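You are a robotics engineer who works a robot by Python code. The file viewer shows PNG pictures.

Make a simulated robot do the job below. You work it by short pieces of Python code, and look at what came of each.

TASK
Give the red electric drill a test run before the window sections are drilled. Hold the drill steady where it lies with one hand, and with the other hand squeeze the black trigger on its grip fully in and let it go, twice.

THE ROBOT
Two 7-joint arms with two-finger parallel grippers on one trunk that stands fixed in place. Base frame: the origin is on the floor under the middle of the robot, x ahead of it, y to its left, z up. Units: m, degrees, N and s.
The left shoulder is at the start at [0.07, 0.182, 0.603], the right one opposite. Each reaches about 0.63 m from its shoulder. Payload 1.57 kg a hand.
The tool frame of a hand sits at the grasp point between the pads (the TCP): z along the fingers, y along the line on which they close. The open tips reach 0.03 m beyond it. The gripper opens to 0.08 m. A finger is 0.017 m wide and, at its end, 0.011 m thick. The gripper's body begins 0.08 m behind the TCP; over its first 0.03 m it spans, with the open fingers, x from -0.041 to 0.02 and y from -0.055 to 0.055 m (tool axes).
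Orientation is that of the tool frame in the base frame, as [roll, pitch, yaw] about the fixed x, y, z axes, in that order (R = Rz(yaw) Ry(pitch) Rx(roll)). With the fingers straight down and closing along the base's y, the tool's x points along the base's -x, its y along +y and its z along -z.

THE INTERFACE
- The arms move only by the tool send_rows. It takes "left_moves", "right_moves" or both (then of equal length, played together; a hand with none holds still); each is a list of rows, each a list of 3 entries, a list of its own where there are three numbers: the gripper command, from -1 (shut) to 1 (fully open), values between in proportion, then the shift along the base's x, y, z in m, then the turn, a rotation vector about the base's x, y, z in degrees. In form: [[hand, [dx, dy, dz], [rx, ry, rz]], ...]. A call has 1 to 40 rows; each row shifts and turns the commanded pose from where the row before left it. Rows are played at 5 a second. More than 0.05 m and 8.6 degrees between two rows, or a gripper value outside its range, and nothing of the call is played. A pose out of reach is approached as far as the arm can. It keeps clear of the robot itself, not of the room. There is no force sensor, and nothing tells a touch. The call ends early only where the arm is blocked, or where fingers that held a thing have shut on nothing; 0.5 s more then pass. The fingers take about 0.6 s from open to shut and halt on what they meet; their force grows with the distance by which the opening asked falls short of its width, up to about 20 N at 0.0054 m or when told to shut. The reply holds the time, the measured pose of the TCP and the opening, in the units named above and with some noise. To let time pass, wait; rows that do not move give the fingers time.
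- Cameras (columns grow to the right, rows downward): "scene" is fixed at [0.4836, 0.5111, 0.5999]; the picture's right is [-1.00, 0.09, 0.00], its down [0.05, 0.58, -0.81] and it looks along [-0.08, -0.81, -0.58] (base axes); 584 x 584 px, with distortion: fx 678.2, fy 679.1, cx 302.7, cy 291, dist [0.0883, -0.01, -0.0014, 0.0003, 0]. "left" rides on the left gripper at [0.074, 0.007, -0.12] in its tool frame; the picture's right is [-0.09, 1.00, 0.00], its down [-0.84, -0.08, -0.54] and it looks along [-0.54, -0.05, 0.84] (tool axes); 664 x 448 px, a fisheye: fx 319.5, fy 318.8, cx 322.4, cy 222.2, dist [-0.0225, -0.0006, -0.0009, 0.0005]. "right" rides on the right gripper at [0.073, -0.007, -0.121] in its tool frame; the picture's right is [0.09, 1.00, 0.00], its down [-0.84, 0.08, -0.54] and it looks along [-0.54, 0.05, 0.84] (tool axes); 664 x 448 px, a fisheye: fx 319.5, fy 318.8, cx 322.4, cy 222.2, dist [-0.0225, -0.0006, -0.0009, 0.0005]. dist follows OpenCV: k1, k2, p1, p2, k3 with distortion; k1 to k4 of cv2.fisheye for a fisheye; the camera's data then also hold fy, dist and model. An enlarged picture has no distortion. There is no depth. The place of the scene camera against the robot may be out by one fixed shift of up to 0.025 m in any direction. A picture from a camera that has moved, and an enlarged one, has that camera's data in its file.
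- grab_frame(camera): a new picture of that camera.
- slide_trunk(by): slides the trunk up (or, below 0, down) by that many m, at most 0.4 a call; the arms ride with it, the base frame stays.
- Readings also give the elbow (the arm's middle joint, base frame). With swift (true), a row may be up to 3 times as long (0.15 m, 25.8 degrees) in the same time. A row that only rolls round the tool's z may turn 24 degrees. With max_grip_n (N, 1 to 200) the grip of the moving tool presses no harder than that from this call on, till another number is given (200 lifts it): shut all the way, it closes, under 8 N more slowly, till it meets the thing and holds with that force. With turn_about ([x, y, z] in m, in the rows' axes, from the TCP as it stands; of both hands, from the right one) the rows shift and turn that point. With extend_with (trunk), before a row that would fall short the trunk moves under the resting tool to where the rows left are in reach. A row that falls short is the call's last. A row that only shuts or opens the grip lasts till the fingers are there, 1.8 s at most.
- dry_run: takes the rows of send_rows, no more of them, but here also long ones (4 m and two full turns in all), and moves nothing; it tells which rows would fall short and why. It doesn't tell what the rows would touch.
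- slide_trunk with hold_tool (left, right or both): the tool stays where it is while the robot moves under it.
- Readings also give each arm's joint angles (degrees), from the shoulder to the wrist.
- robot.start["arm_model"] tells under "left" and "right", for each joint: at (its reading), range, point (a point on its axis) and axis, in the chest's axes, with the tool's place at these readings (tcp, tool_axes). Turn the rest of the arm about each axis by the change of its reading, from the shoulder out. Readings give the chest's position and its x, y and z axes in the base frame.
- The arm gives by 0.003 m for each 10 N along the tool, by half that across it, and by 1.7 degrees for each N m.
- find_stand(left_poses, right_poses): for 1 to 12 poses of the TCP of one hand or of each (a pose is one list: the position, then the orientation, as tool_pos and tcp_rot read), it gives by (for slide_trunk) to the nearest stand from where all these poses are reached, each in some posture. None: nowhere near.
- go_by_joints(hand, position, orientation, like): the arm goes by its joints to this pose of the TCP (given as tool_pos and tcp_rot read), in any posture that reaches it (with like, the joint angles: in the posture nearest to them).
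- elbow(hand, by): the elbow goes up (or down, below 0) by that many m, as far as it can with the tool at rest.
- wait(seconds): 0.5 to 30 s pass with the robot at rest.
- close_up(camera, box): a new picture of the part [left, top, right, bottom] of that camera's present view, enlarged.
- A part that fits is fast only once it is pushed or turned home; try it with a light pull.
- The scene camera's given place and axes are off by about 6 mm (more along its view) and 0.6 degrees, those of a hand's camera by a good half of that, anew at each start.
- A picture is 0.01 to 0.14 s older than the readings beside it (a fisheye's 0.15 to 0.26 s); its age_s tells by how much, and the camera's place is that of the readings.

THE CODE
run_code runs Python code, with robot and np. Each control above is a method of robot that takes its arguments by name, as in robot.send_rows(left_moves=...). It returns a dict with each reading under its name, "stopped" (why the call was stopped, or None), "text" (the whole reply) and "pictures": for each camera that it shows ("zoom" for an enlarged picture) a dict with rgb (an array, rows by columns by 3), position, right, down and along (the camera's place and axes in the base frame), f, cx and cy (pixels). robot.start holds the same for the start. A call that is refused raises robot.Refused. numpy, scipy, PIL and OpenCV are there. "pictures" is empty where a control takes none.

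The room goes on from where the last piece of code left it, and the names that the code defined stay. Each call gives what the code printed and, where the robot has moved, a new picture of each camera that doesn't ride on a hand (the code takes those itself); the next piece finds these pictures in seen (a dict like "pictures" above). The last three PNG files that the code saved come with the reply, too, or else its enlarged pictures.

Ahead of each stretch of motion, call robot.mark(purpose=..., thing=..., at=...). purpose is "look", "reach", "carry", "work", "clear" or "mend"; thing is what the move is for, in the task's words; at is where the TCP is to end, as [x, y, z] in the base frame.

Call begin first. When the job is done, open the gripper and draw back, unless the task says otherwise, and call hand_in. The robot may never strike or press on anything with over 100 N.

Request:
begin()

```text
The code runs in /workdir/runs/start0.
clock: 0.0
left_tool_pos: [0.3098, 0.1085, 0.2386]
left_tcp_rot: [-179.9, -0.1, 180.0]
left_width: 0.0799
left_joint angles: [9.2, -0.8, -18.6, 103.9, 2.4, -112.8, 19.5]
left_elbow: [0.1239, 0.1744, 0.3925]
right_tool_pos: [0.2915, -0.1527, 0.2104]
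right_tcp_rot: [180.0, 0.0, 180.0]
right_width: 0.0801
right_joint angles: [13.5, 30.1, -39.5, 106.3, 31.8, -96.3, 42.2]
right_elbow: [0.1342, -0.2805, 0.4185]
trunk travel left (down, up): [-0.241, 0.699]
chest position: [0.0007, -0.0009, 0.6035]
chest axes: [[1.0, 0.0, -0.0018], [0.0, 1.0, 0.0005], [0.0018, -0.0005, 1.0]]
at 0 s; pictures: scene
```

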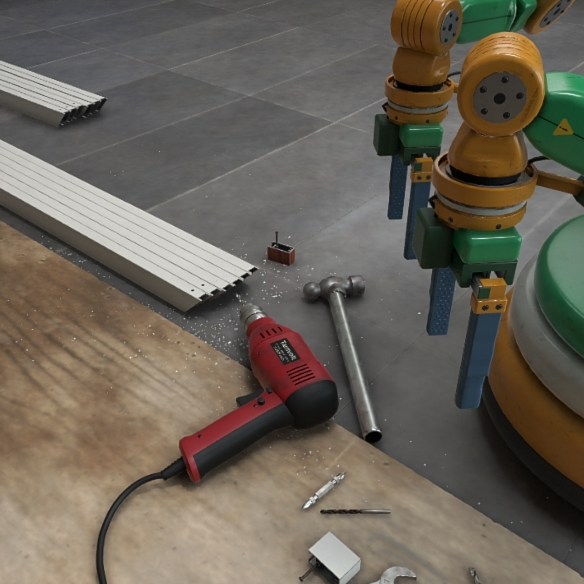

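```python
from PIL import Image
import json
print({k:(v if k not in('pictures','text') else None) for k,v in robot.start.items()})
def save(p,n): Image.fromarray(np.asarray(p['rgb']).astype('uint8')).save(n)
z=robot.close_up(camera='scene',box=[160,290,380,510]); Z0=z['pictures']['zoom']; save(Z0,'z0.png')
print({k:v for k,v in Z0.items() if k!='rgb'}, Z0['rgb'].shape)
L0=robot.grab_frame(camera='left')['pictures']['left'];save(L0,'l0.png')
R0=robot.grab_frame(camera='right')['pictures']['right'];save(R0,'r0.png')
print({k:v for k,v in L0.items() if k!='rgb'})
print({k:v for k,v in R0.items() if k!='rgb'})
print({k:v for k,v in robot.start['pictures']['scene'].items() if k!='rgb'})
```

```text
{'stopped': None, 'text': None, 'clock': 0.0, 'left_tool_pos': [0.3098, 0.1085, 0.2386], 'left_tcp_rot': [-179.9, -0.1, 180.0], 'left_width': 0.0799, 'left_joint angles': [9.2, -0.8, -18.6, 103.9, 2.4, -112.8, 19.5], 'left_elbow': [0.1239, 0.1744, 0.3925], 'right_tool_pos': [0.2915, -0.1527, 0.2104], 'right_tcp_rot': [180.0, 0.0, 180.0], 'right_width': 0.0801, 'right_joint angles': [13.5, 30.1, -39.5, 106.3, 31.8, -96.3, 42.2], 'right_elbow': [0.1342, -0.2805, 0.4185], 'trunk travel left (down, up)': [-0.241, 0.699], 'chest position': [0.0007, -0.0009, 0.6035], 'chest axes': [[1.0, 0.0, -0.0018], [0.0, 1.0, 0.0005], [0.0018, -0.0005, 1.0]], 'pictures': None, 'arm_model': {'left': {'at': [9.21, -0.75, -18.64, 103.94, 2.4, -112.84, 19.46], 'range': [[-66.0, 170.0], [-23.0, 147.0], [-147.0, 147.0], [2.0, 144.0], [-164.0, 164.0], [-115.0, 115.0], [-172.0, 172.0]], 'point': [[0.0689, 0.1301, -0.0001], [0.0689, 0.1823, -0.0002], [0.0795, 0.1814, -0.0648], [0.1252, 0.1722, -0.2121], [0.1897, 0.1504, -0.2075], [0.3087, 0.1083, -0.154], [0.3088, 0.1083, -0.209]], 'axis': [[0.0, -1.0, 0.0005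], [0.9868, 0.0001, 0.1618], [-0.1617, 0.0136, 0.9867], [-0.3174, -0.9475, -0.039], [-0.8679, 0.3069, -0.3906], [-0.3332, -0.9429, -0.0004], [-0.0026, 0.0005, 1.0]], 'slides': [False, False, False, False, False, False, False], 'tcp': [0.3092, 0.1082, -0.364], 'tool_axes': [[-1.0, 0.0001, -0.0026], [0.0001, 1.0, -0.0005], [0.0026, -0.0005, -1.0]]}, 'right': {'at': [13.49, 30.15, -39.48, 106.28, 31.82, -96.32, 42.24], 'range': [[-66.0, 170.0], [-23.0, 147.0], [-147.0, 147.0], [2.0, 144.0], [-164.0, 164.0], [-115.0, 115.0], [-172.0, 172.0]], 'point': [[0.0689, -0.1295, 0.0], [0.0689, -0.1817, 0.0], [0.0822, -0.2147, -0.055], [0.1318, -0.2792, -0.1864], [0.1888, -0.2434, -0.1981], [0.2896, -0.1518, -0.1828], [0.2897, -0.1518, -0.2378]], 'axis': [[0.0, -1.0, 0.0005], [-0.972, -0.0001, -0.235], [0.2032, -0.5026, -0.8403], [0.5269, -0.6672, 0.5265], [0.7352, 0.6686, 0.1115], [0.6725, -0.7401, 0.0029], [0.003, -0.0012, -1.0]], 'slides': [False, False, False, False, False, False, False], 'tcp': [0.2902, -0.152, -0.3928], 'tool_axes': [[-1.0, -0.0004, -0.003], [-0.0004, 1.0, -0.0012], [0.003, -0.0012, -1.0]]}}}
{'position': array([0.4836, 0.5111, 0.5999]), 'right': array([-0.9956,  0.0934,  0.    ]), 'down': array([ 0.0544,  0.5799, -0.8129]), 'along': array([-0.0759, -0.8093, -0.5824]), 'f': 1805.3, 'cx': 378.4, 'cy': 4.4, 'age_s': 0.026} (584, 584, 3)
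{'position': array([0.2365, 0.1155, 0.3586]), 'right': array([ 9.220e-02,  9.957e-01, -1.000e-04]), 'down': array([ 0.8378, -0.0775,  0.5405]), 'along': array([ 0.5382, -0.0498, -0.8414]), 'f': 319.5, 'cx': 322.4, 'cy': 222.2, 'fy': 318.8, 'dist': array([-0.0225, -0.0006, -0.0009,  0.0005]), 'model': 'fisheye', 'age_s': 0.168}
{'position': array([ 0.2166, -0.1596,  0.3304]), 'right': array([-9.180e-02,  9.958e-01,  3.000e-04]), 'down': array([0.8364, 0.0769, 0.5427]), 'along': array([ 0.5404,  0.0501, -0.8399]), 'f': 319.5, 'cx': 322.4, 'cy': 222.2, 'fy': 318.8, 'dist': array([-0.0225, -0.0006, -0.0009,  0.0005]), 'model': 'fisheye', 'age_s': 0.172}
{'position': array([0.4836, 0.5111, 0.5999]), 'right': array([-0.9956,  0.0934,  0.    ]), 'down': array([ 0.0544,  0.5799, -0.8129]), 'along': array([-0.0759, -0.8093, -0.5824]), 'f': 678.2, 'cx': 302.7, 'cy': 291.0, 'fy': 679.1, 'dist': array([ 0.0883, -0.01  , -0.0014,  0.0003,  0.    ]), 'model': 'radial', 'age_s': 0.026}
at 0 s; pictures: z0.png, l0.png, r0.png
```

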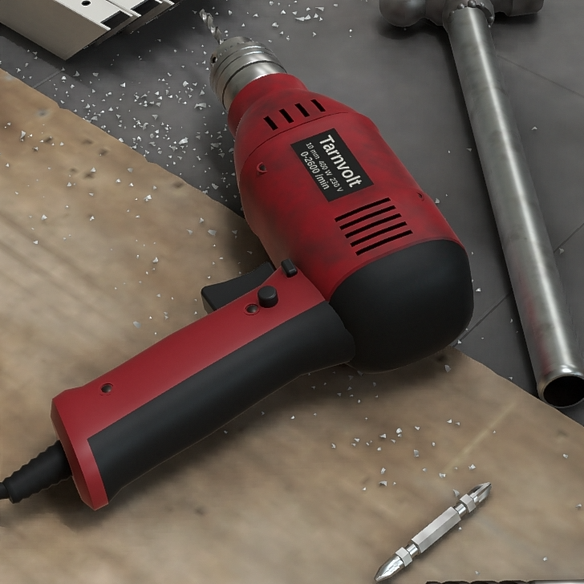

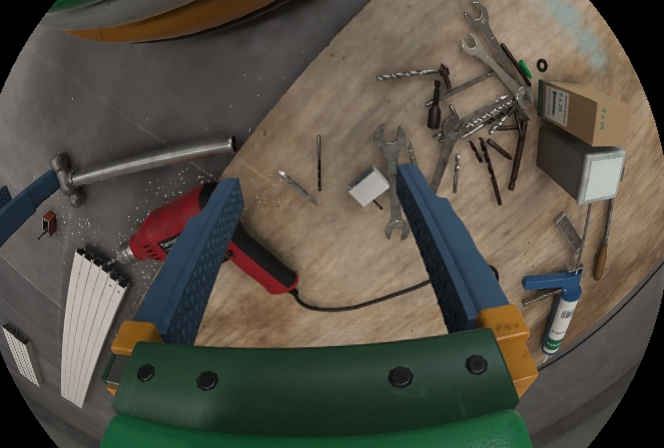

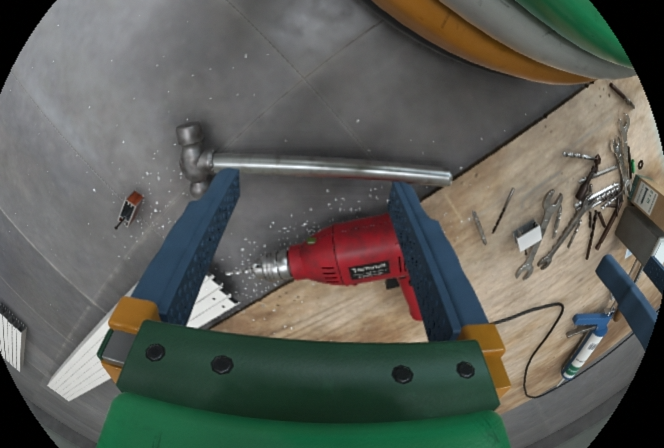

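```python
Z1=robot.close_up(camera='scene',box=[220,360,310,450])['pictures']['zoom']; save(Z1,'z1.png')
ZR=robot.close_up(camera='right',box=[270,180,450,360])['pictures']['zoom']; save(ZR,'zr.png')
ZL=robot.close_up(camera='left',box=[120,150,320,350])['pictures']['zoom']; save(ZL,'zl.png')
for p in (Z1,ZR,ZL): print({k:v for k,v in p.items() if k!='rgb'}, p['rgb'].shape)
```

```text
{'position': array([0.4836, 0.5111, 0.5999]), 'right': array([-0.9956,  0.0934,  0.    ]), 'down': array([ 0.0544,  0.5799, -0.8129]), 'along': array([-0.0759, -0.8093, -0.5824]), 'f': 4409.4, 'cx': 536.5, 'cy': -446.1, 'age_s': 0.026} (584, 584, 3)
{'position': array([ 0.2166, -0.1596,  0.3304]), 'right': array([-9.180e-02,  9.958e-01,  3.000e-04]), 'down': array([0.8364, 0.0769, 0.5427]), 'along': array([ 0.5404,  0.0501, -0.8399]), 'f': 1043.0, 'cx': 186.0, 'cy': 147.6, 'age_s': 0.172} (664, 664, 3)
{'position': array([0.2365, 0.1155, 0.3586]), 'right': array([ 9.220e-02,  9.957e-01, -1.000e-04]), 'down': array([ 0.8378, -0.0775,  0.5405]), 'along': array([ 0.5382, -0.0498, -0.8414]), 'f': 835.0, 'cx': 670.2, 'cy': 233.4, 'age_s': 0.168} (664, 664, 3)
at 0 s; pictures: z1.png, zr.png, zl.png
```

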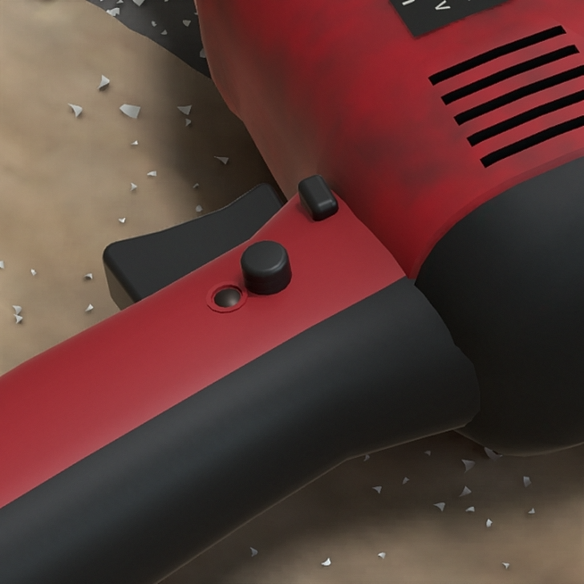

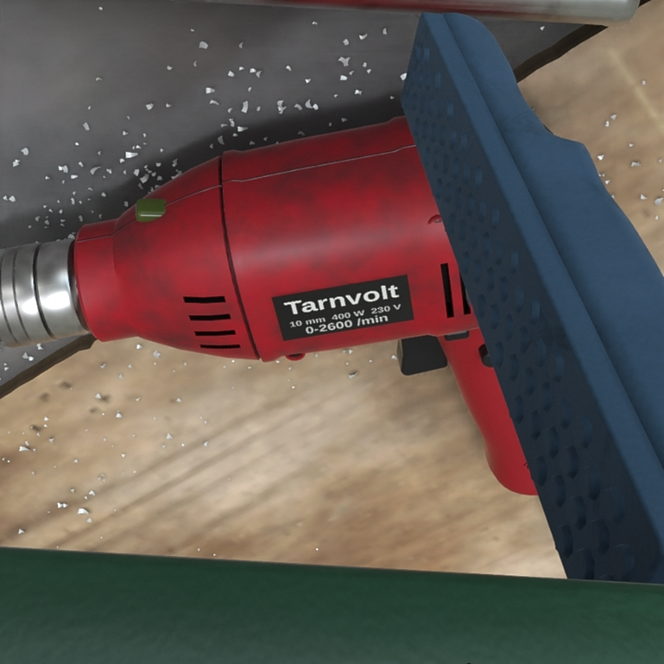

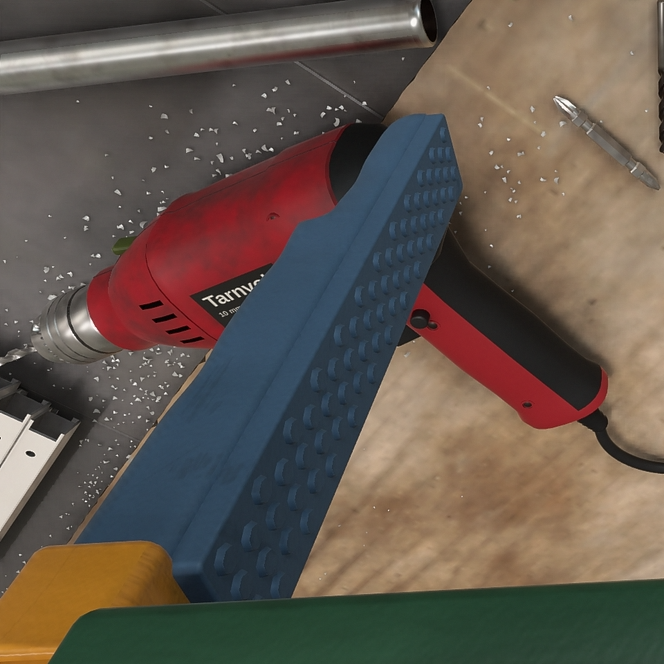

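```python
import cv2
def ray(p,uv):
    u,v=uv
    K=np.array([[p['f'],0,p['cx']],[0,p.get('fy',p['f']),p['cy']],[0,0,1.]])
    m=p.get('model')
    pt=np.array([[[u,v]]],float)
    if m=='fisheye': x,y=cv2.fisheye.undistortPoints(pt,K,np.array(p['dist'],float))[0,0]
    elif m=='radial': x,y=cv2.undistortPoints(pt,K,np.array(p['dist'],float))[0,0]
    else: x,y=(u-p['cx'])/p['f'],(v-p['cy'])/p['f']
    d=x*np.array(p['right'])+y*np.array(p['down'])+np.array(p['along'])
    return np.array(p['position'],float),d/np.linalg.norm(d)
def proj(p,X):
    X=np.atleast_2d(X)-np.array(p['position'])
    c=np.stack([X@np.array(p['right']),X@np.array(p['down']),X@np.array(p['along'])],1)
    K=np.array([[p['f'],0,p['cx']],[0,p.get('fy',p['f']),p['cy']],[0,0,1.]])
    m=p.get('model')
    if m=='fisheye': return cv2.fisheye.projectPoints(c[None],np.zeros(3),np.zeros(3),K,np.array(p['dist'],float))[0][0]
    return cv2.projectPoints(c,np.zeros(3),np.zeros(3),K,np.array(p['dist'],float) if m=='radial' else None)[0][:,0]
def tri(*obs):
    A=np.zeros((3,3));b=np.zeros(3);rs=[]
    for p,uv in obs:
        o,d=ray(p,uv);M=np.eye(3)-np.outer(d,d);A+=M;b+=M@o;rs.append((o,M))
    X=np.linalg.solve(A,b)
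    return X.round(4),[(M@(X-o)).round(4) for o,M in rs]
def onz(p,uv,z):
    o,d=ray(p,uv);return (o+d*(z-o[2])/d[2]).round(4)
S0=robot.start['pictures']['scene']
print('label TL(Tarnvolt top-left)',tri((Z0,(333,128)),(ZR,(272,297)),(ZL,(190,295))))
print(' LR only',tri((ZR,(272,297)),(ZL,(190,295))))
print('label TR',tri((Z0,(373,185)),(ZR,(408,275))))
print('label BL',tri((Z0,(290,144)),(ZR,(283,341))))
print('label BR',tri((Z0,(329,203)),(ZR,(414,322))))
print('screw body',tri((Z0,(422,198)),(ZR,(435,219)),(ZL,(272,216))))
print(' LR only',tri((ZR,(435,219)),(ZL,(272,216))))
print('screw grip',tri((Z0,(107,388)),(ZL,(527,404)),(ZR,(527,466))))
print(' LR only',tri((ZL,(527,404)),(ZR,(527,466))))
print('lock btn',tri((Z1,(265,257)),(ZL,(419,320))))
print('bit tip',tri((Z0,(490,484)),(ZL,(555,97))))
print('bit tip2',tri((Z0,(376,580)),(ZL,(659,188))))
print('green',tri((ZR,(151,209)),(ZL,(122,246))))
print('hammer end',tri((Z0,(565,391)),(ZL,(428,18))))
print('trig corner',tri((Z1,(106,247)),(ZR,(404,373))))
```

```text
label TL(Tarnvolt top-left) (array([ 0.439 , -0.114 ,  0.0734]), [array([-0.0061,  0.005 , -0.0057]), array([ 0.0016, -0.0029,  0.0008]), array([ 0.0045, -0.0022,  0.0048])])
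 LR only (array([ 0.4352, -0.1109,  0.0716]), [array([-0.0018,  0.0003, -0.0015]), array([ 0.0018, -0.0003,  0.0015])])
label TR (array([ 0.4262, -0.0731,  0.0787]), [array([-0.0047,  0.0029, -0.0028]), array([ 0.0047, -0.0029,  0.0028])])
label BL (array([ 0.4609, -0.1076,  0.0752]), [array([-0.0041,  0.0028, -0.0032]), array([ 0.0041, -0.0028,  0.0032])])
label BR (array([ 0.4465, -0.0661,  0.0766]), [array([-0.004 ,  0.0025, -0.0026]), array([ 0.004 , -0.0025,  0.0026])])
screw body (array([ 0.4041, -0.0667,  0.0712]), [array([-0.0058,  0.005 , -0.0048]), array([ 0.0014, -0.0018,  0.0003]), array([ 0.0044, -0.0032,  0.0044])])
 LR only (array([ 0.4018, -0.0639,  0.068 ]), [array([-0.002 ,  0.0003, -0.0013]), array([ 0.002 , -0.0003,  0.0013])])
screw grip (array([0.541 , 0.0083, 0.0462]), [array([-0.0045,  0.0054, -0.0055]), array([ 0.0035, -0.0046,  0.0049]), array([ 0.001 , -0.0008,  0.0006])])
 LR only (array([0.5423, 0.0115, 0.0401]), [array([ 0.0019, -0.0004,  0.0019]), array([-0.0019,  0.0004, -0.0019])])
lock btn (array([ 0.4752, -0.0304,  0.0555]), [array([-0.004 ,  0.0054, -0.0055]), array([ 0.004 , -0.0054,  0.0055])])
bit tip (array([0.3878, 0.0446, 0.0156]), [array([-0.0064,  0.0058, -0.0037]), array([ 0.0064, -0.0058,  0.0037])])
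bit tip2 (array([0.4381, 0.0863, 0.016 ]), [array([-0.0061,  0.0057, -0.0038]), array([ 0.0061, -0.0057,  0.0038])])
green (array([ 0.424 , -0.1518,  0.0441]), [array([-0.0017,  0.0003, -0.0012]), array([ 0.0017, -0.0003,  0.0012])])
hammer end (array([ 0.3483, -0.004 ,  0.0125]), [array([-0.0064,  0.0059, -0.0038]), array([ 0.0064, -0.0059,  0.0038])])
trig corner (array([ 0.5025, -0.0523,  0.0438]), [array([-0.0044,  0.0029, -0.0031]), array([ 0.0044, -0.0029,  0.0031])])
at 0 s; pictures: none, as the robot has not moved
```

```python
F1=robot.close_up(camera='scene',box=[400,290,530,420])['pictures']['zoom']
F2=robot.close_up(camera='scene',box=[360,180,450,270])['pictures']['zoom']
from PIL import ImageDraw
def over(p,pts,n,lines=None,col=(255,255,0)):
    im=Image.fromarray(np.asarray(p['rgb']).astype('uint8'));d=ImageDraw.Draw(im)
    if pts is not None and len(pts):
        for i,(u,v) in enumerate(proj(p,np.array(pts,float))):
            d.ellipse([u-2,v-2,u+2,v+2],outline=col);d.text((u+3,v),str(i),fill=col)
    for l in (lines or []):
        d.line([tuple(q) for q in proj(p,np.array(l,float))],fill=(0,255,255))
    im.save(n)
def tips(T):
    T=np.array(T);return [T+[sx*.0085,sy*w,-.03] for sy in(-1,1) for w in(.04,.051) for sx in(-1,1)]
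over(F1,tips(robot.start['left_tool_pos']),'f1.png');over(F2,tips(robot.start['right_tool_pos']),'f2.png')
print(proj(F1,np.array(tips(robot.start['left_tool_pos']))).round(1))
print(proj(F2,np.array(tips(robot.start['right_tool_pos']))).round(1))
over(R0,tips(robot.start['right_tool_pos']),'r0o.png')
```

```text
[[280.5 267.2]
 [195.5 272.5]
 [264.9 231.3]
 [181.  236.5]
 [409.8 564.5]
 [314.8 571.2]
 [430.1 611.1]
 [333.5 618. ]]
[[342.1 303.7]
 [252.9 308. ]
 [329.1 274.5]
 [240.9 278.7]
 [445.8 536.6]
 [349.2 541.7]
 [461.4 571.8]
 [363.7 576.9]]
at 0 s; pictures: f1.png, f2.png, r0o.png
```

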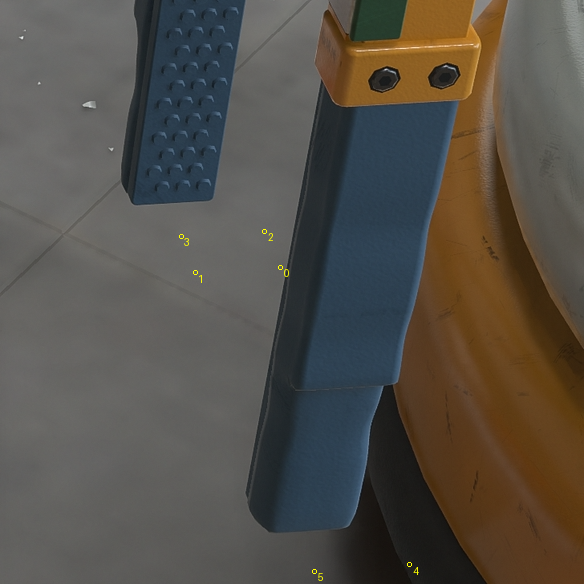

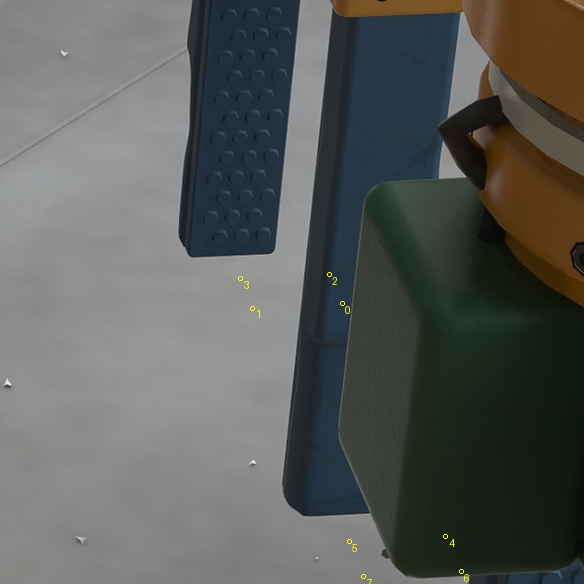

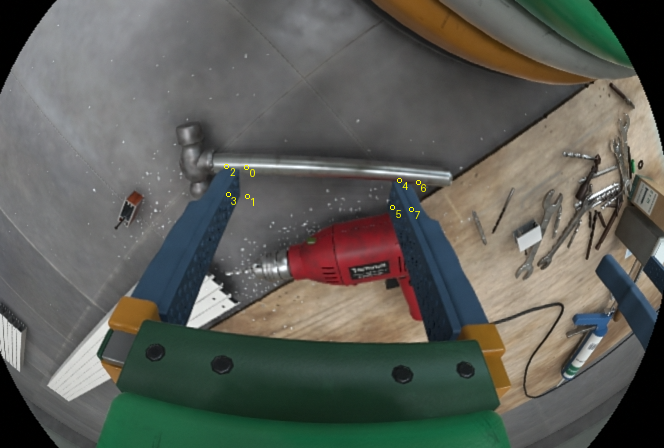

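```python
FR=robot.close_up(camera='right',box=[190,110,450,290])['pictures']['zoom']
FL=robot.close_up(camera='left',box=[190,110,450,290])['pictures']['zoom']
over(FR,tips(robot.start['right_tool_pos']),'fr.png');over(FL,tips(robot.start['left_tool_pos']),'fl.png')
print(proj(FR,np.array(tips(robot.start['right_tool_pos']))).round(1))
print(proj(FL,np.array(tips(robot.start['left_tool_pos']))).round(1)); print(FR['rgb'].shape)
```

```text
[[160.7 262.1]
 [163.7 330.4]
 [110.1 257.8]
 [115.8 326.5]
 [519.  292.6]
 [502.9 357.7]
 [566.9 296.7]
 [548.3 361.3]]
[[156.6 288.2]
 [172.9 353.9]
 [108.5 292.3]
 [127.3 357.6]
 [516.6 257.2]
 [513.7 326.2]
 [567.5 252.8]
 [561.8 322.2]]
(664, 664, 3)
at 0 s; pictures: fr.png, fl.png
```

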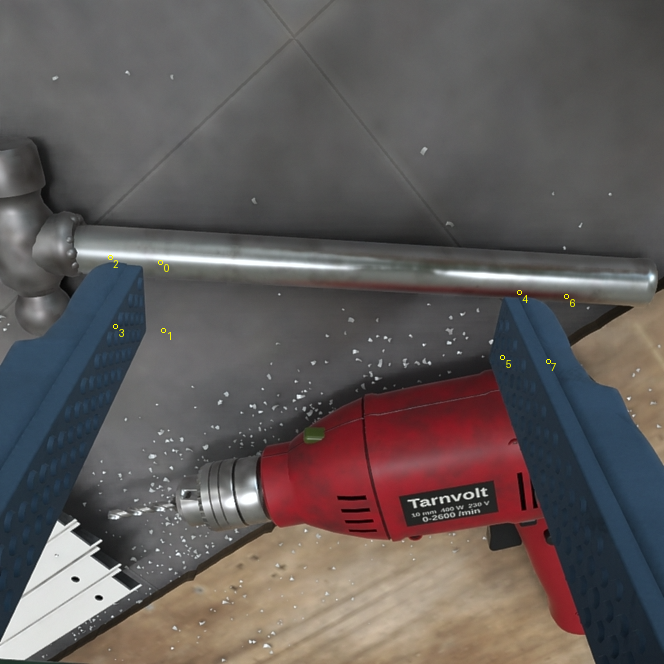

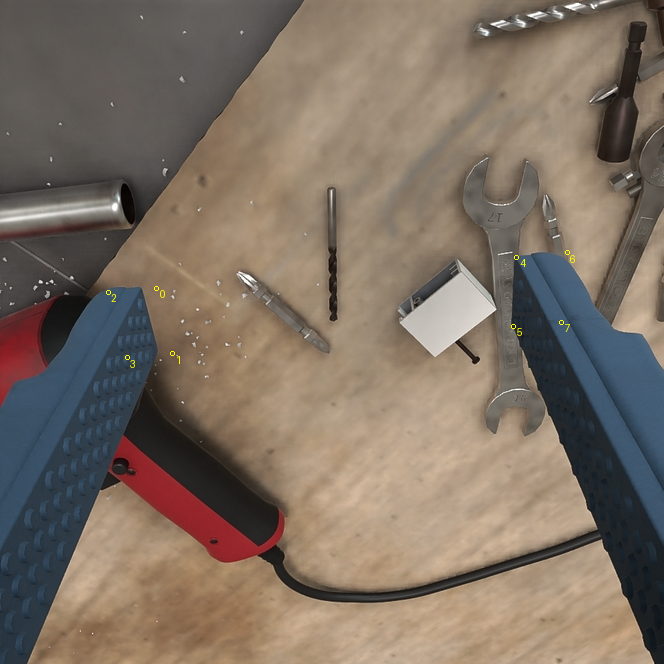

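```python
A1=robot.close_up(camera='scene',box=[160,200,340,380])['pictures']['zoom'];save(A1,'a1.png')
A2=robot.close_up(camera='scene',box=[280,440,420,580])['pictures']['zoom'];save(A2,'a2.png')
A3=robot.close_up(camera='right',box=[430,150,570,290])['pictures']['zoom'];save(A3,'a3.png')
```

```text
at 0 s; pictures: a1.png, a2.png, a3.png
```

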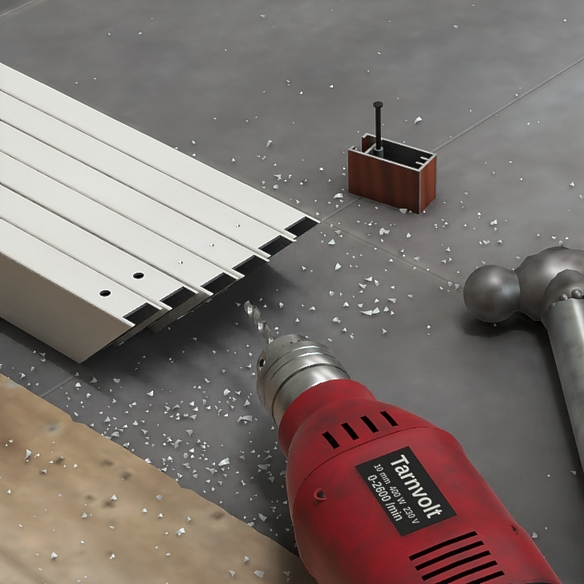

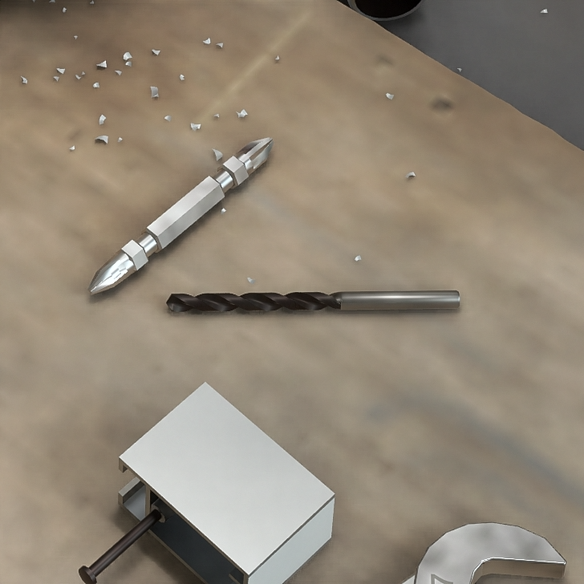

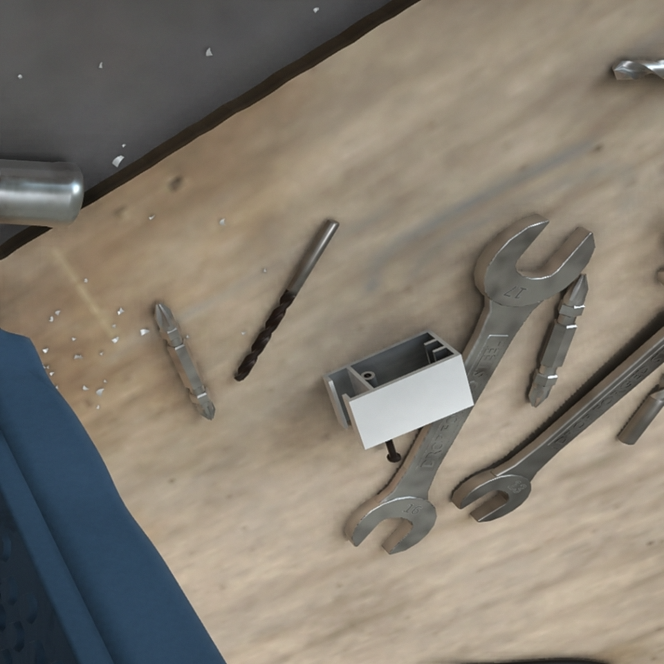

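```python
A4=robot.close_up(camera='left',box=[25,180,165,320])['pictures']['zoom'];save(A4,'a4.png')
A5=robot.close_up(camera='right',box=[100,170,270,340])['pictures']['zoom'];save(A5,'a5.png')
A6=robot.close_up(camera='right',box=[345,240,435,330])['pictures']['zoom'];save(A6,'a6.png')
```

```text
at 0 s; pictures: a4.png, a5.png, a6.png
```

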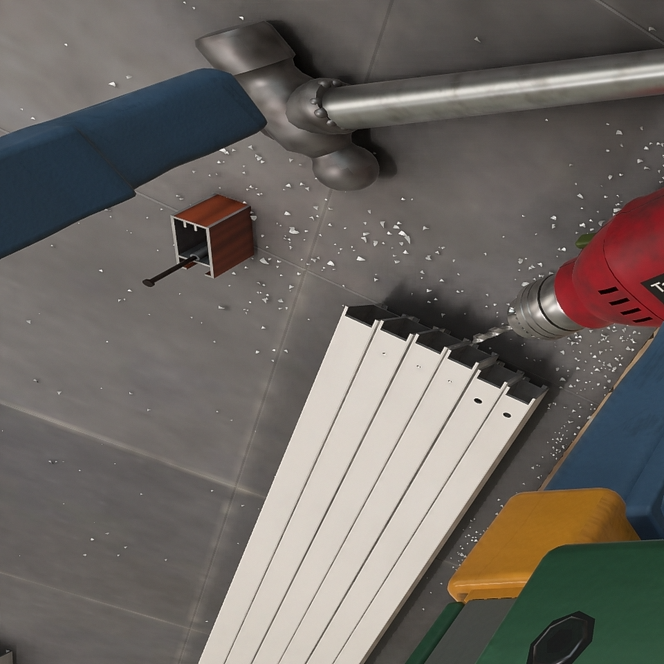

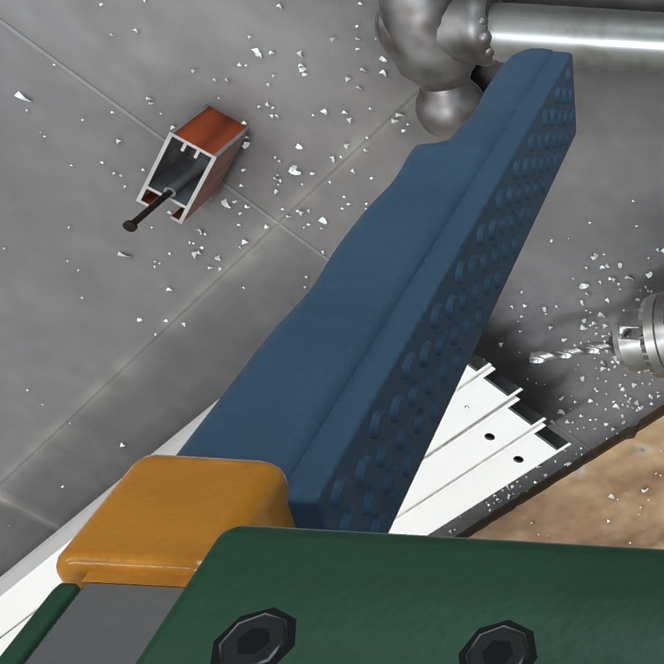

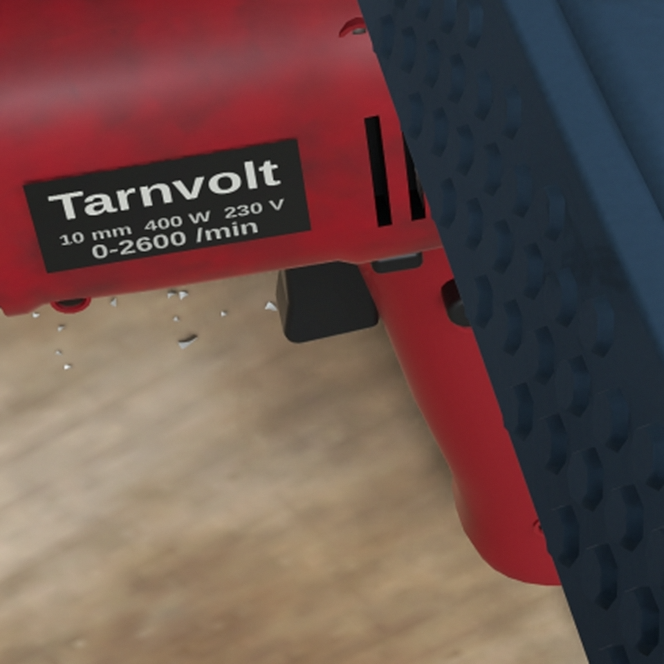

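```python
from scipy.optimize import least_squares
from scipy.spatial.transform import Rotation as Rot
for p in (S0,Z0,Z1,F1,F2,A1,A2): p['cam']='scene'
for p in (R0,ZR,FR,A3,A5,A6): p['cam']='right'
for p in (L0,ZL,FL,A4): p['cam']='left'
CAL={c:np.zeros(6) for c in('scene','left','right')}
def cor(p,cal=None):
    c=(cal or CAL)[p['cam']]
    M=np.stack([p['right'],p['down'],p['along']],1)
    q=dict(p);q['position']=np.array(p['position'])+M@c[:3]
    M2=M@Rot.from_rotvec(c[3:]).as_matrix()
    q['right'],q['down'],q['along']=M2.T
    return q
feat={
'labTL':[(Z0,(333,128)),(ZR,(272,297)),(ZL,(190,295))],
'labTR':[(Z0,(373,185)),(ZR,(408,275))],
'labBL':[(Z0,(290,144)),(ZR,(283,341))],
'labBR':[(Z0,(329,203)),(ZR,(414,322))],
'scrB':[(Z0,(422,198)),(ZR,(436,220)),(ZL,(272,216))],
'scrG':[(Z0,(107,388)),(ZL,(527,404)),(A6,(543,527))],
'lock':[(Z1,(265,257)),(ZL,(419,321))],
'bit1':[(A2,(271,139)),(FL,(238,272)),(A3,(158,301))],
'bit2':[(A2,(91,293)),(FL,(328,351)),(A3,(211,419))],
'dr1':[(A2,(167,303)),(FL,(333,321)),(A3,(238,380))],
'dr2':[(A2,(460,299)),(FL,(331,187)),(A3,(334,222))],
'box1':[(A2,(205,382)),(FL,(400,321)),(A3,(349,401))],
'box2':[(A2,(334,495)),(FL,(496,309)),(A3,(473,404))],
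'h1':[(A1,(138,275)),(A4,(478,401)),(A5,(489,436))],
'h2':[(A1,(105,293)),(A4,(507,415)),(A5,(518,459))],
'nail':[(A1,(378,104)),(A4,(148,283)),(A5,(130,226))],
'rb':[(A1,(420,170)),(A4,(207,229)),(A5,(215,157))],
'tile':[(A1,(322,221)),(A4,(304,270)),(A5,(278,223))],
'knot':[(A2,(441,104)),(FL,(203,181)),(A3,(176,183))],
}
feat['box1']=[(A2,(120,457)),(FL,(400,321)),(A3,(349,401))]
feat['box3']=[(A2,(205,382)),(FL,(460,273)),(A3,(460,354))]
known=[('right',FR,0,(141,266)),('right',FR,1,(146,330)),('right',FR,4,(505,297)),('right',FR,5,(490,359)),
('left',FL,0,(141,288)),('left',FL,1,(158,352)),('left',FL,4,(519,253)),('left',FL,5,(514,322)),
('left',F1,0,(214,200)),('left',F1,1,(133,205)),('right',F2,0,(275,252)),('right',F2,1,(189,257)),('left',F1,5,(246,499)),('right',F2,5,(282,490))]
def tipc(h,i,g,l):
    T=np.array(robot.start[h+'_tool_pos']);sx=(-1,1)[i%2];sy=(-1,1)[i//4]
    return T+[sx*.0083,sy*(.04+g),-.03-l]
def BA():
    names=list(feat)
    def unpack(x): return {c:x[6*i:6*i+6] for i,c in enumerate(('scene','left','right'))},x[18],x[19],x[20:].reshape(-1,3)
    def res(x,v=False):
        cal,g,l,P=unpack(x);r=[]
        for n,X in zip(names,P):
            e=[(proj(cor(p,cal),X)[0]-uv) for p,uv in feat[n]]
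            if v: print(n,X.round(4),np.round(e,1).tolist())
            r+=list(np.ravel(e)/1.5)
        for h,p,i,uv in known:
            e=proj(cor(p,cal),tipc(h,i,g,l))[0]-uv
            if v: print(h,p['cam'],i,e.round(1))
            r+=list(e/2.5)
        r+=list(cal['scene'][:3]/.015)+list(cal['scene'][3:]/np.radians(.5))
        for c in('left','right'): r+=list(cal[c][:3]/.003)+list(cal[c][3:]/np.radians(.3))
        r+=[g/.001,l/.001,P[names.index('tile')][2]/.001]
        return np.array(r)
    x0=np.r_[np.zeros(20),np.ravel([tri(*feat[n])[0] for n in names])]
    s=least_squares(res,x0,loss='soft_l1',x_scale=.001)
    res(s.x,True);cal,g,l,P=unpack(s.x)
    print(g,l,{c:(v[:3].round(4),np.degrees(v[3:]).round(2)) for c,v in cal.items()})
    return cal,dict(zip(names,P))
CAL,PTS=BA()
```

```text
labTL [ 0.4362 -0.1071  0.0729] [[1.1, 0.4], [-0.5, 0.1], [0.3, 0.7]]
labTR [ 0.4221 -0.0651  0.0739] [[0.3, 0.2], [-0.2, 0.3]]
labBL [ 0.4568 -0.1002  0.0709] [[0.1, 0.1], [-0.0, 0.1]]
labBR [ 0.4428 -0.0581  0.072 ] [[-1.3, -0.9], [0.6, -1.0]]
scrB [ 0.4017 -0.0597  0.0703] [[-1.2, -1.3], [0.4, -1.3], [0.4, 0.3]]
scrG [0.5395 0.0153 0.0449] [[-1.8, -0.8], [-0.6, 0.3], [0.5, -0.8]]
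lock [ 0.4714 -0.0208  0.0567] [[0.1, 0.2], [-0.4, 0.5]]
bit1 [0.385  0.0517 0.0115] [[0.6, 0.3], [-0.2, -0.5], [-0.4, 1.8]]
bit2 [0.4362 0.094  0.0111] [[-0.4, -0.5], [1.7, 0.2], [-0.0, -1.2]]
dr1 [0.4177 0.098  0.0101] [[-0.1, -0.2], [0.9, -1.1], [-0.3, 0.4]]
dr2 [0.3461 0.1036 0.0102] [[-1.1, -0.5], [0.9, -0.2], [0.3, -1.5]]
box1 [0.4316 0.1339 0.0015] [[5.7, 0.4], [1.0, 8.9], [-52.8, 1.4]]
box2 [0.3954 0.1762 0.0457] [[-19.9, -0.1], [-1.7, -8.7], [46.7, -0.9]]
h1 [ 0.5433 -0.2767  0.0399] [[0.3, 0.3], [0.2, -0.1], [-0.3, 0.5]]
h2 [ 0.5574 -0.2644  0.04  ] [[0.1, -0.1], [0.4, -0.1], [-0.2, 0.1]]
nail [ 0.4291 -0.3974  0.0499] [[0.1, 0.4], [-0.2, 0.6], [0.0, -0.2]]
rb [ 0.4108 -0.3746  0.0252] [[-0.3, 0.3], [-0.5, -0.4], [0.2, 0.3]]
tile [ 4.591e-01 -3.736e-01 -2.000e-04] [[0.3, -0.8], [0.6, -0.0], [-0.0, 0.0]]
knot [0.3382 0.042  0.0085] [[0.2, 0.3], [-0.5, -0.4], [-0.0, 0.6]]
box3 [0.3811 0.1474 0.0427] [[151.0, 1.1], [-28.3, 1.7], [-0.5, 5.6]]
right right 0 [ 0.  -0.7]
right right 1 [-1.4  0.9]
right right 4 [0.6 0.3]
right right 5 [0.6 0.6]
left left 0 [ 0.3 -2.7]
left left 1 [ 0. -2.]
left left 4 [-0.8  1.5]
left left 5 [0.9 0.5]
left scene 0 [-0.4  1.3]
left scene 1 [-0.1  1.2]
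right scene 0 [-0.8  0.8]
right scene 1 [-0.1 -0.2]
left scene 5 [ 0.6 -1. ]
right scene 5 [ 0.4 -1.2]
0.001403012553319214 -0.0001960939826751146 {'scene': (array([ 0.0069,  0.0117, -0.0164]), array([0.08, 0.2 , 0.  ])), 'left': (array([ 0.0013, -0.0012,  0.0016]), array([-0.62,  0.11, -0.21])), 'right': (array([ 0.0035,  0.0004, -0.0029]), array([ 0.19,  0.07, -0.14]))}
at 0 s; pictures: none, as the robot has not moved
```

```python
for k in('box1','box2','box3'): feat.pop(k)
CAL,PTS=BA()
def T(*obs): return tri(*[(cor(p),uv) for p,uv in obs])
print('trig outer corner',T((Z1,(108,247)),(A6,(292,341))))
print('trig inner corner',T((Z1,(265,184)),(A6,(288,268))))
print('rev',T((Z1,(320,192)),(A6,(400,262))))
print('green',T((ZR,(151,209)),(ZL,(122,246))))
print('bit tip',T((A1,(247,303)),(A5,(531,358)),(A4,(473,342))))
def ortho(p,z,x0=.33,x1=.61,y0=-.2,y1=.08,s=2500):
    xs=x1-np.arange(int((x1-x0)*s))/s; ys=y1-np.arange(int((y1-y0)*s))/s
    X,Y=np.meshgrid(xs,ys,indexing='ij')
    uv=proj(cor(p),np.stack([X.ravel(),Y.ravel(),np.full(X.size,z)],1)).reshape(*X.shape,2).astype('float32')
    im=Image.fromarray(cv2.remap(np.asarray(p['rgb']).astype('uint8'),uv[...,0],uv[...,1],cv2.INTER_CUBIC));d=ImageDraw.Draw(im,'RGBA')
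    for x in np.arange(np.ceil(x0*50)/50,x1,.02): d.line([(0,(x1-x)*s),(im.size[0],(x1-x)*s)],fill=(255,255,255,70));d.text((0,(x1-x)*s),'%.2f'%x,fill='yellow')
    for y in np.arange(np.ceil(y0*50)/50,y1,.02): d.line([((y1-y)*s,0),((y1-y)*s,im.size[1])],fill=(255,255,255,70));d.text(((y1-y)*s,0),'%.2f'%y,fill='yellow')
    return im
ortho(Z0,.04).save('o1.png');ortho(FR,.04).save('o2.png');ortho(ZL,.035).save('o3.png')
```

```text
labTL [ 0.4361 -0.1072  0.0728] [[1.2, 0.4], [-0.5, 0.2], [0.3, 0.6]]
labTR [ 0.422  -0.0653  0.0738] [[0.5, 0.4], [-0.2, 0.4]]
labBL [ 0.4567 -0.1003  0.0708] [[0.2, 0.2], [-0.1, 0.2]]
labBR [ 0.4426 -0.0583  0.0719] [[-1.1, -0.8], [0.5, -0.8]]
scrB [ 0.4016 -0.0599  0.0702] [[-1.1, -1.2], [0.4, -1.1], [0.4, 0.2]]
scrG [0.5392 0.0152 0.0446] [[-1.5, -0.4], [-1.0, 0.1], [0.5, -0.5]]
lock [ 0.4713 -0.0209  0.0567] [[0.2, 0.3], [-0.5, 0.7]]
bit1 [0.3849 0.0514 0.0113] [[0.8, 0.5], [-0.6, -0.3], [-0.4, 2.2]]
bit2 [0.436  0.0937 0.0109] [[-0.1, -0.3], [1.1, 0.4], [-0.1, -0.8]]
dr1 [0.4176 0.0977 0.0099] [[0.2, -0.0], [0.3, -0.9], [-0.4, 0.9]]
dr2 [0.3459 0.1033 0.0099] [[-0.7, -0.3], [0.3, 0.1], [0.4, -1.1]]
h1 [ 0.5432 -0.2767  0.0399] [[0.3, 0.4], [0.1, -0.1], [-0.3, 0.5]]
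h2 [ 0.5573 -0.2643  0.0401] [[0.1, -0.0], [0.3, -0.1], [-0.2, 0.1]]
nail [ 0.4291 -0.3974  0.0501] [[0.0, 0.2], [-0.1, 0.6], [0.0, -0.3]]
rb [ 0.4108 -0.3747  0.0254] [[-0.3, 0.1], [-0.4, -0.4], [0.2, 0.1]]
tile [ 4.591e-01 -3.737e-01 -1.000e-04] [[0.2, -0.9], [0.6, 0.1], [-0.0, -0.2]]
knot [0.3381 0.0417 0.0082] [[0.5, 0.4], [-0.8, -0.0], [-0.1, 0.9]]
right right 0 [-0.1 -0.8]
right right 1 [-1.5  0.8]
right right 4 [0.8 0.5]
right right 5 [0.8 0.9]
left left 0 [ 0.6 -2.9]
left left 1 [ 0.3 -2.3]
left left 4 [-1.1  1.6]
left left 5 [0.5 0.5]
left scene 0 [-0.4  1.1]
left scene 1 [-0.2  1. ]
right scene 0 [-0.9  0.7]
right scene 1 [-0.2 -0.3]
left scene 5 [ 0.8 -0.8]
right scene 5 [ 0.4 -1.2]
0.0014292750596908333 -0.00010183102690574114 {'scene': (array([ 0.0072,  0.012 , -0.0158]), array([0.1 , 0.18, 0.01])), 'left': (array([ 0.0013, -0.0009,  0.0013]), array([-0.54,  0.11, -0.26])), 'right': (array([ 0.0037,  0.0004, -0.0028]), array([ 0.22,  0.03, -0.21]))}
trig outer corner (array([ 0.4988, -0.044 ,  0.039 ]), [array([-0.0001,  0.0001, -0.0001]), array([ 0.0001, -0.0001,  0.0001])])
trig inner corner (array([ 0.4714, -0.051 ,  0.0468]), [array([ 0.0011, -0.0007,  0.0007]), array([-0.0011,  0.0007, -0.0007])])
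rev (array([ 0.4609, -0.0358,  0.0569]), [array([-0.0001,  0.    , -0.    ]), array([ 0.0001, -0.    ,  0.    ])])
green (array([ 0.4252, -0.1484,  0.0449]), [array([ 0.0003, -0.    ,  0.0002]), array([-0.0003,  0.    , -0.0002])])
bit tip (array([ 0.4956, -0.2548,  0.0373]), [array([-0.0003,  0.    , -0.    ]), array([ 0.0005, -0.0003,  0.0006]), array([-0.0003,  0.0003, -0.0006])])
at 0 s; pictures: o1.png, o2.png, o3.png
```

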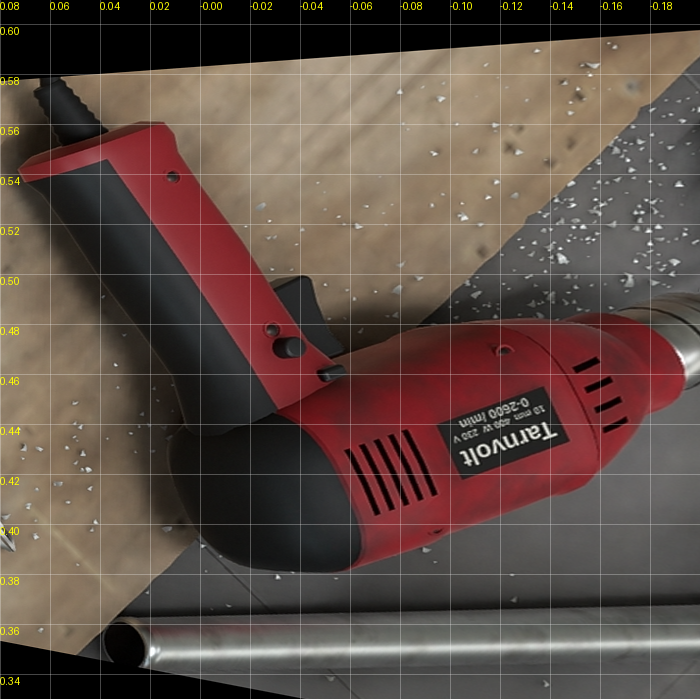

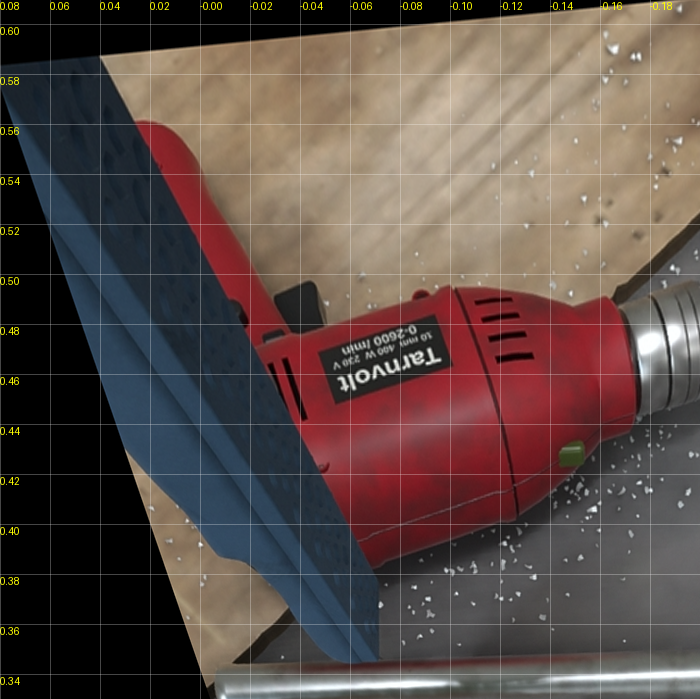

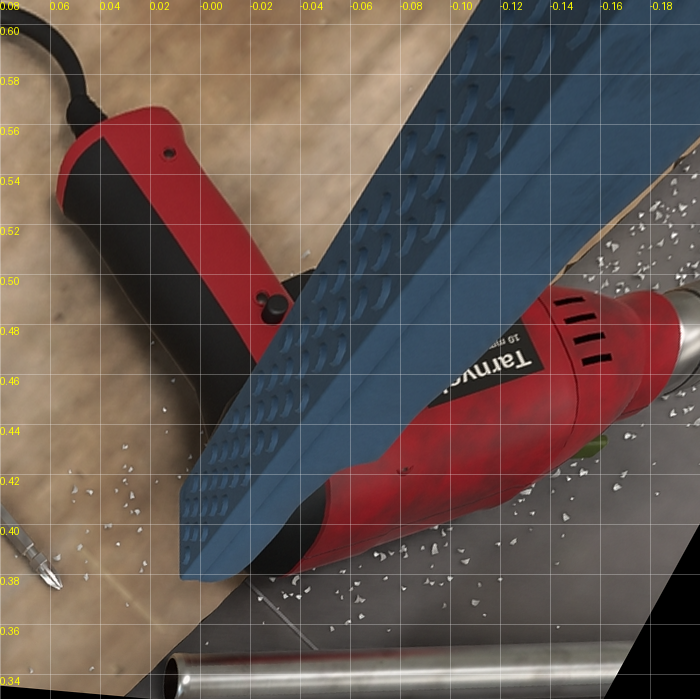

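```python
a=(PTS['labTL']-PTS['labTR'])+(PTS['labBL']-PTS['labBR']);a/=np.linalg.norm(a)
u=(PTS['labBL']-PTS['labTL'])+(PTS['labBR']-PTS['labTR']);u-=a*(u@a);u/=np.linalg.norm(u)
n=np.cross(a,u);print(a,u,n)
tip=np.array([0.4956,-0.2548,0.0373]);O=tip-0.18*a
D=np.stack([a,u,n],1)
def toD(X): return ((np.array(X)-O)@D).round(4)
def toB(q): return O+np.array(q)@D.T
for k in('labTL','labTR','labBL','labBR','scrB','scrG','lock'): print(k,toD(PTS[k]))
print('green',toD([0.4252,-0.1484,0.0449]),'trig',toD([0.4988,-0.044,0.039]),'rev',toD([0.4609,-0.0358,0.0569]))
def onD(p,uv,ax,val):
    o,d=ray(cor(p),uv);o=(o-O)@D;d=d@D;return (o+d*(val-o[ax])/d[ax]).round(4)
B1=robot.close_up(camera='scene',box=[235,305,345,435])['pictures']['zoom'];B1['cam']='scene';save(B1,'b1.png')
B2=robot.close_up(camera='right',box=[285,195,405,305])['pictures']['zoom'];B2['cam']='right';save(B2,'b2.png')
B3=robot.close_up(camera='left',box=[125,170,225,270])['pictures']['zoom'];B3['cam']='left';save(B3,'b3.png')
```

```text
[ 0.3179542  -0.94782727 -0.02299115] [ 0.94365784  0.31871564 -0.08905176] [0.09173333 0.0066186  0.99576161]
labTL [ 0.0204 -0.0123  0.0309]
labTR [-0.0239 -0.0123  0.0308]
labBL [0.0204 0.0095 0.0308]
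labBR [-0.0239  0.0096  0.0309]
scrB [-0.0354 -0.0295  0.0254]
scrG [-0.0622  0.1266  0.0131]
lock [-0.0499  0.0499  0.0187]
green [ 0.0566 -0.0332  0.0018] trig [-0.0188  0.0701  0.0034] rev [-0.0391  0.0353  0.0178]
at 0 s; pictures: b1.png, b2.png, b3.png
```

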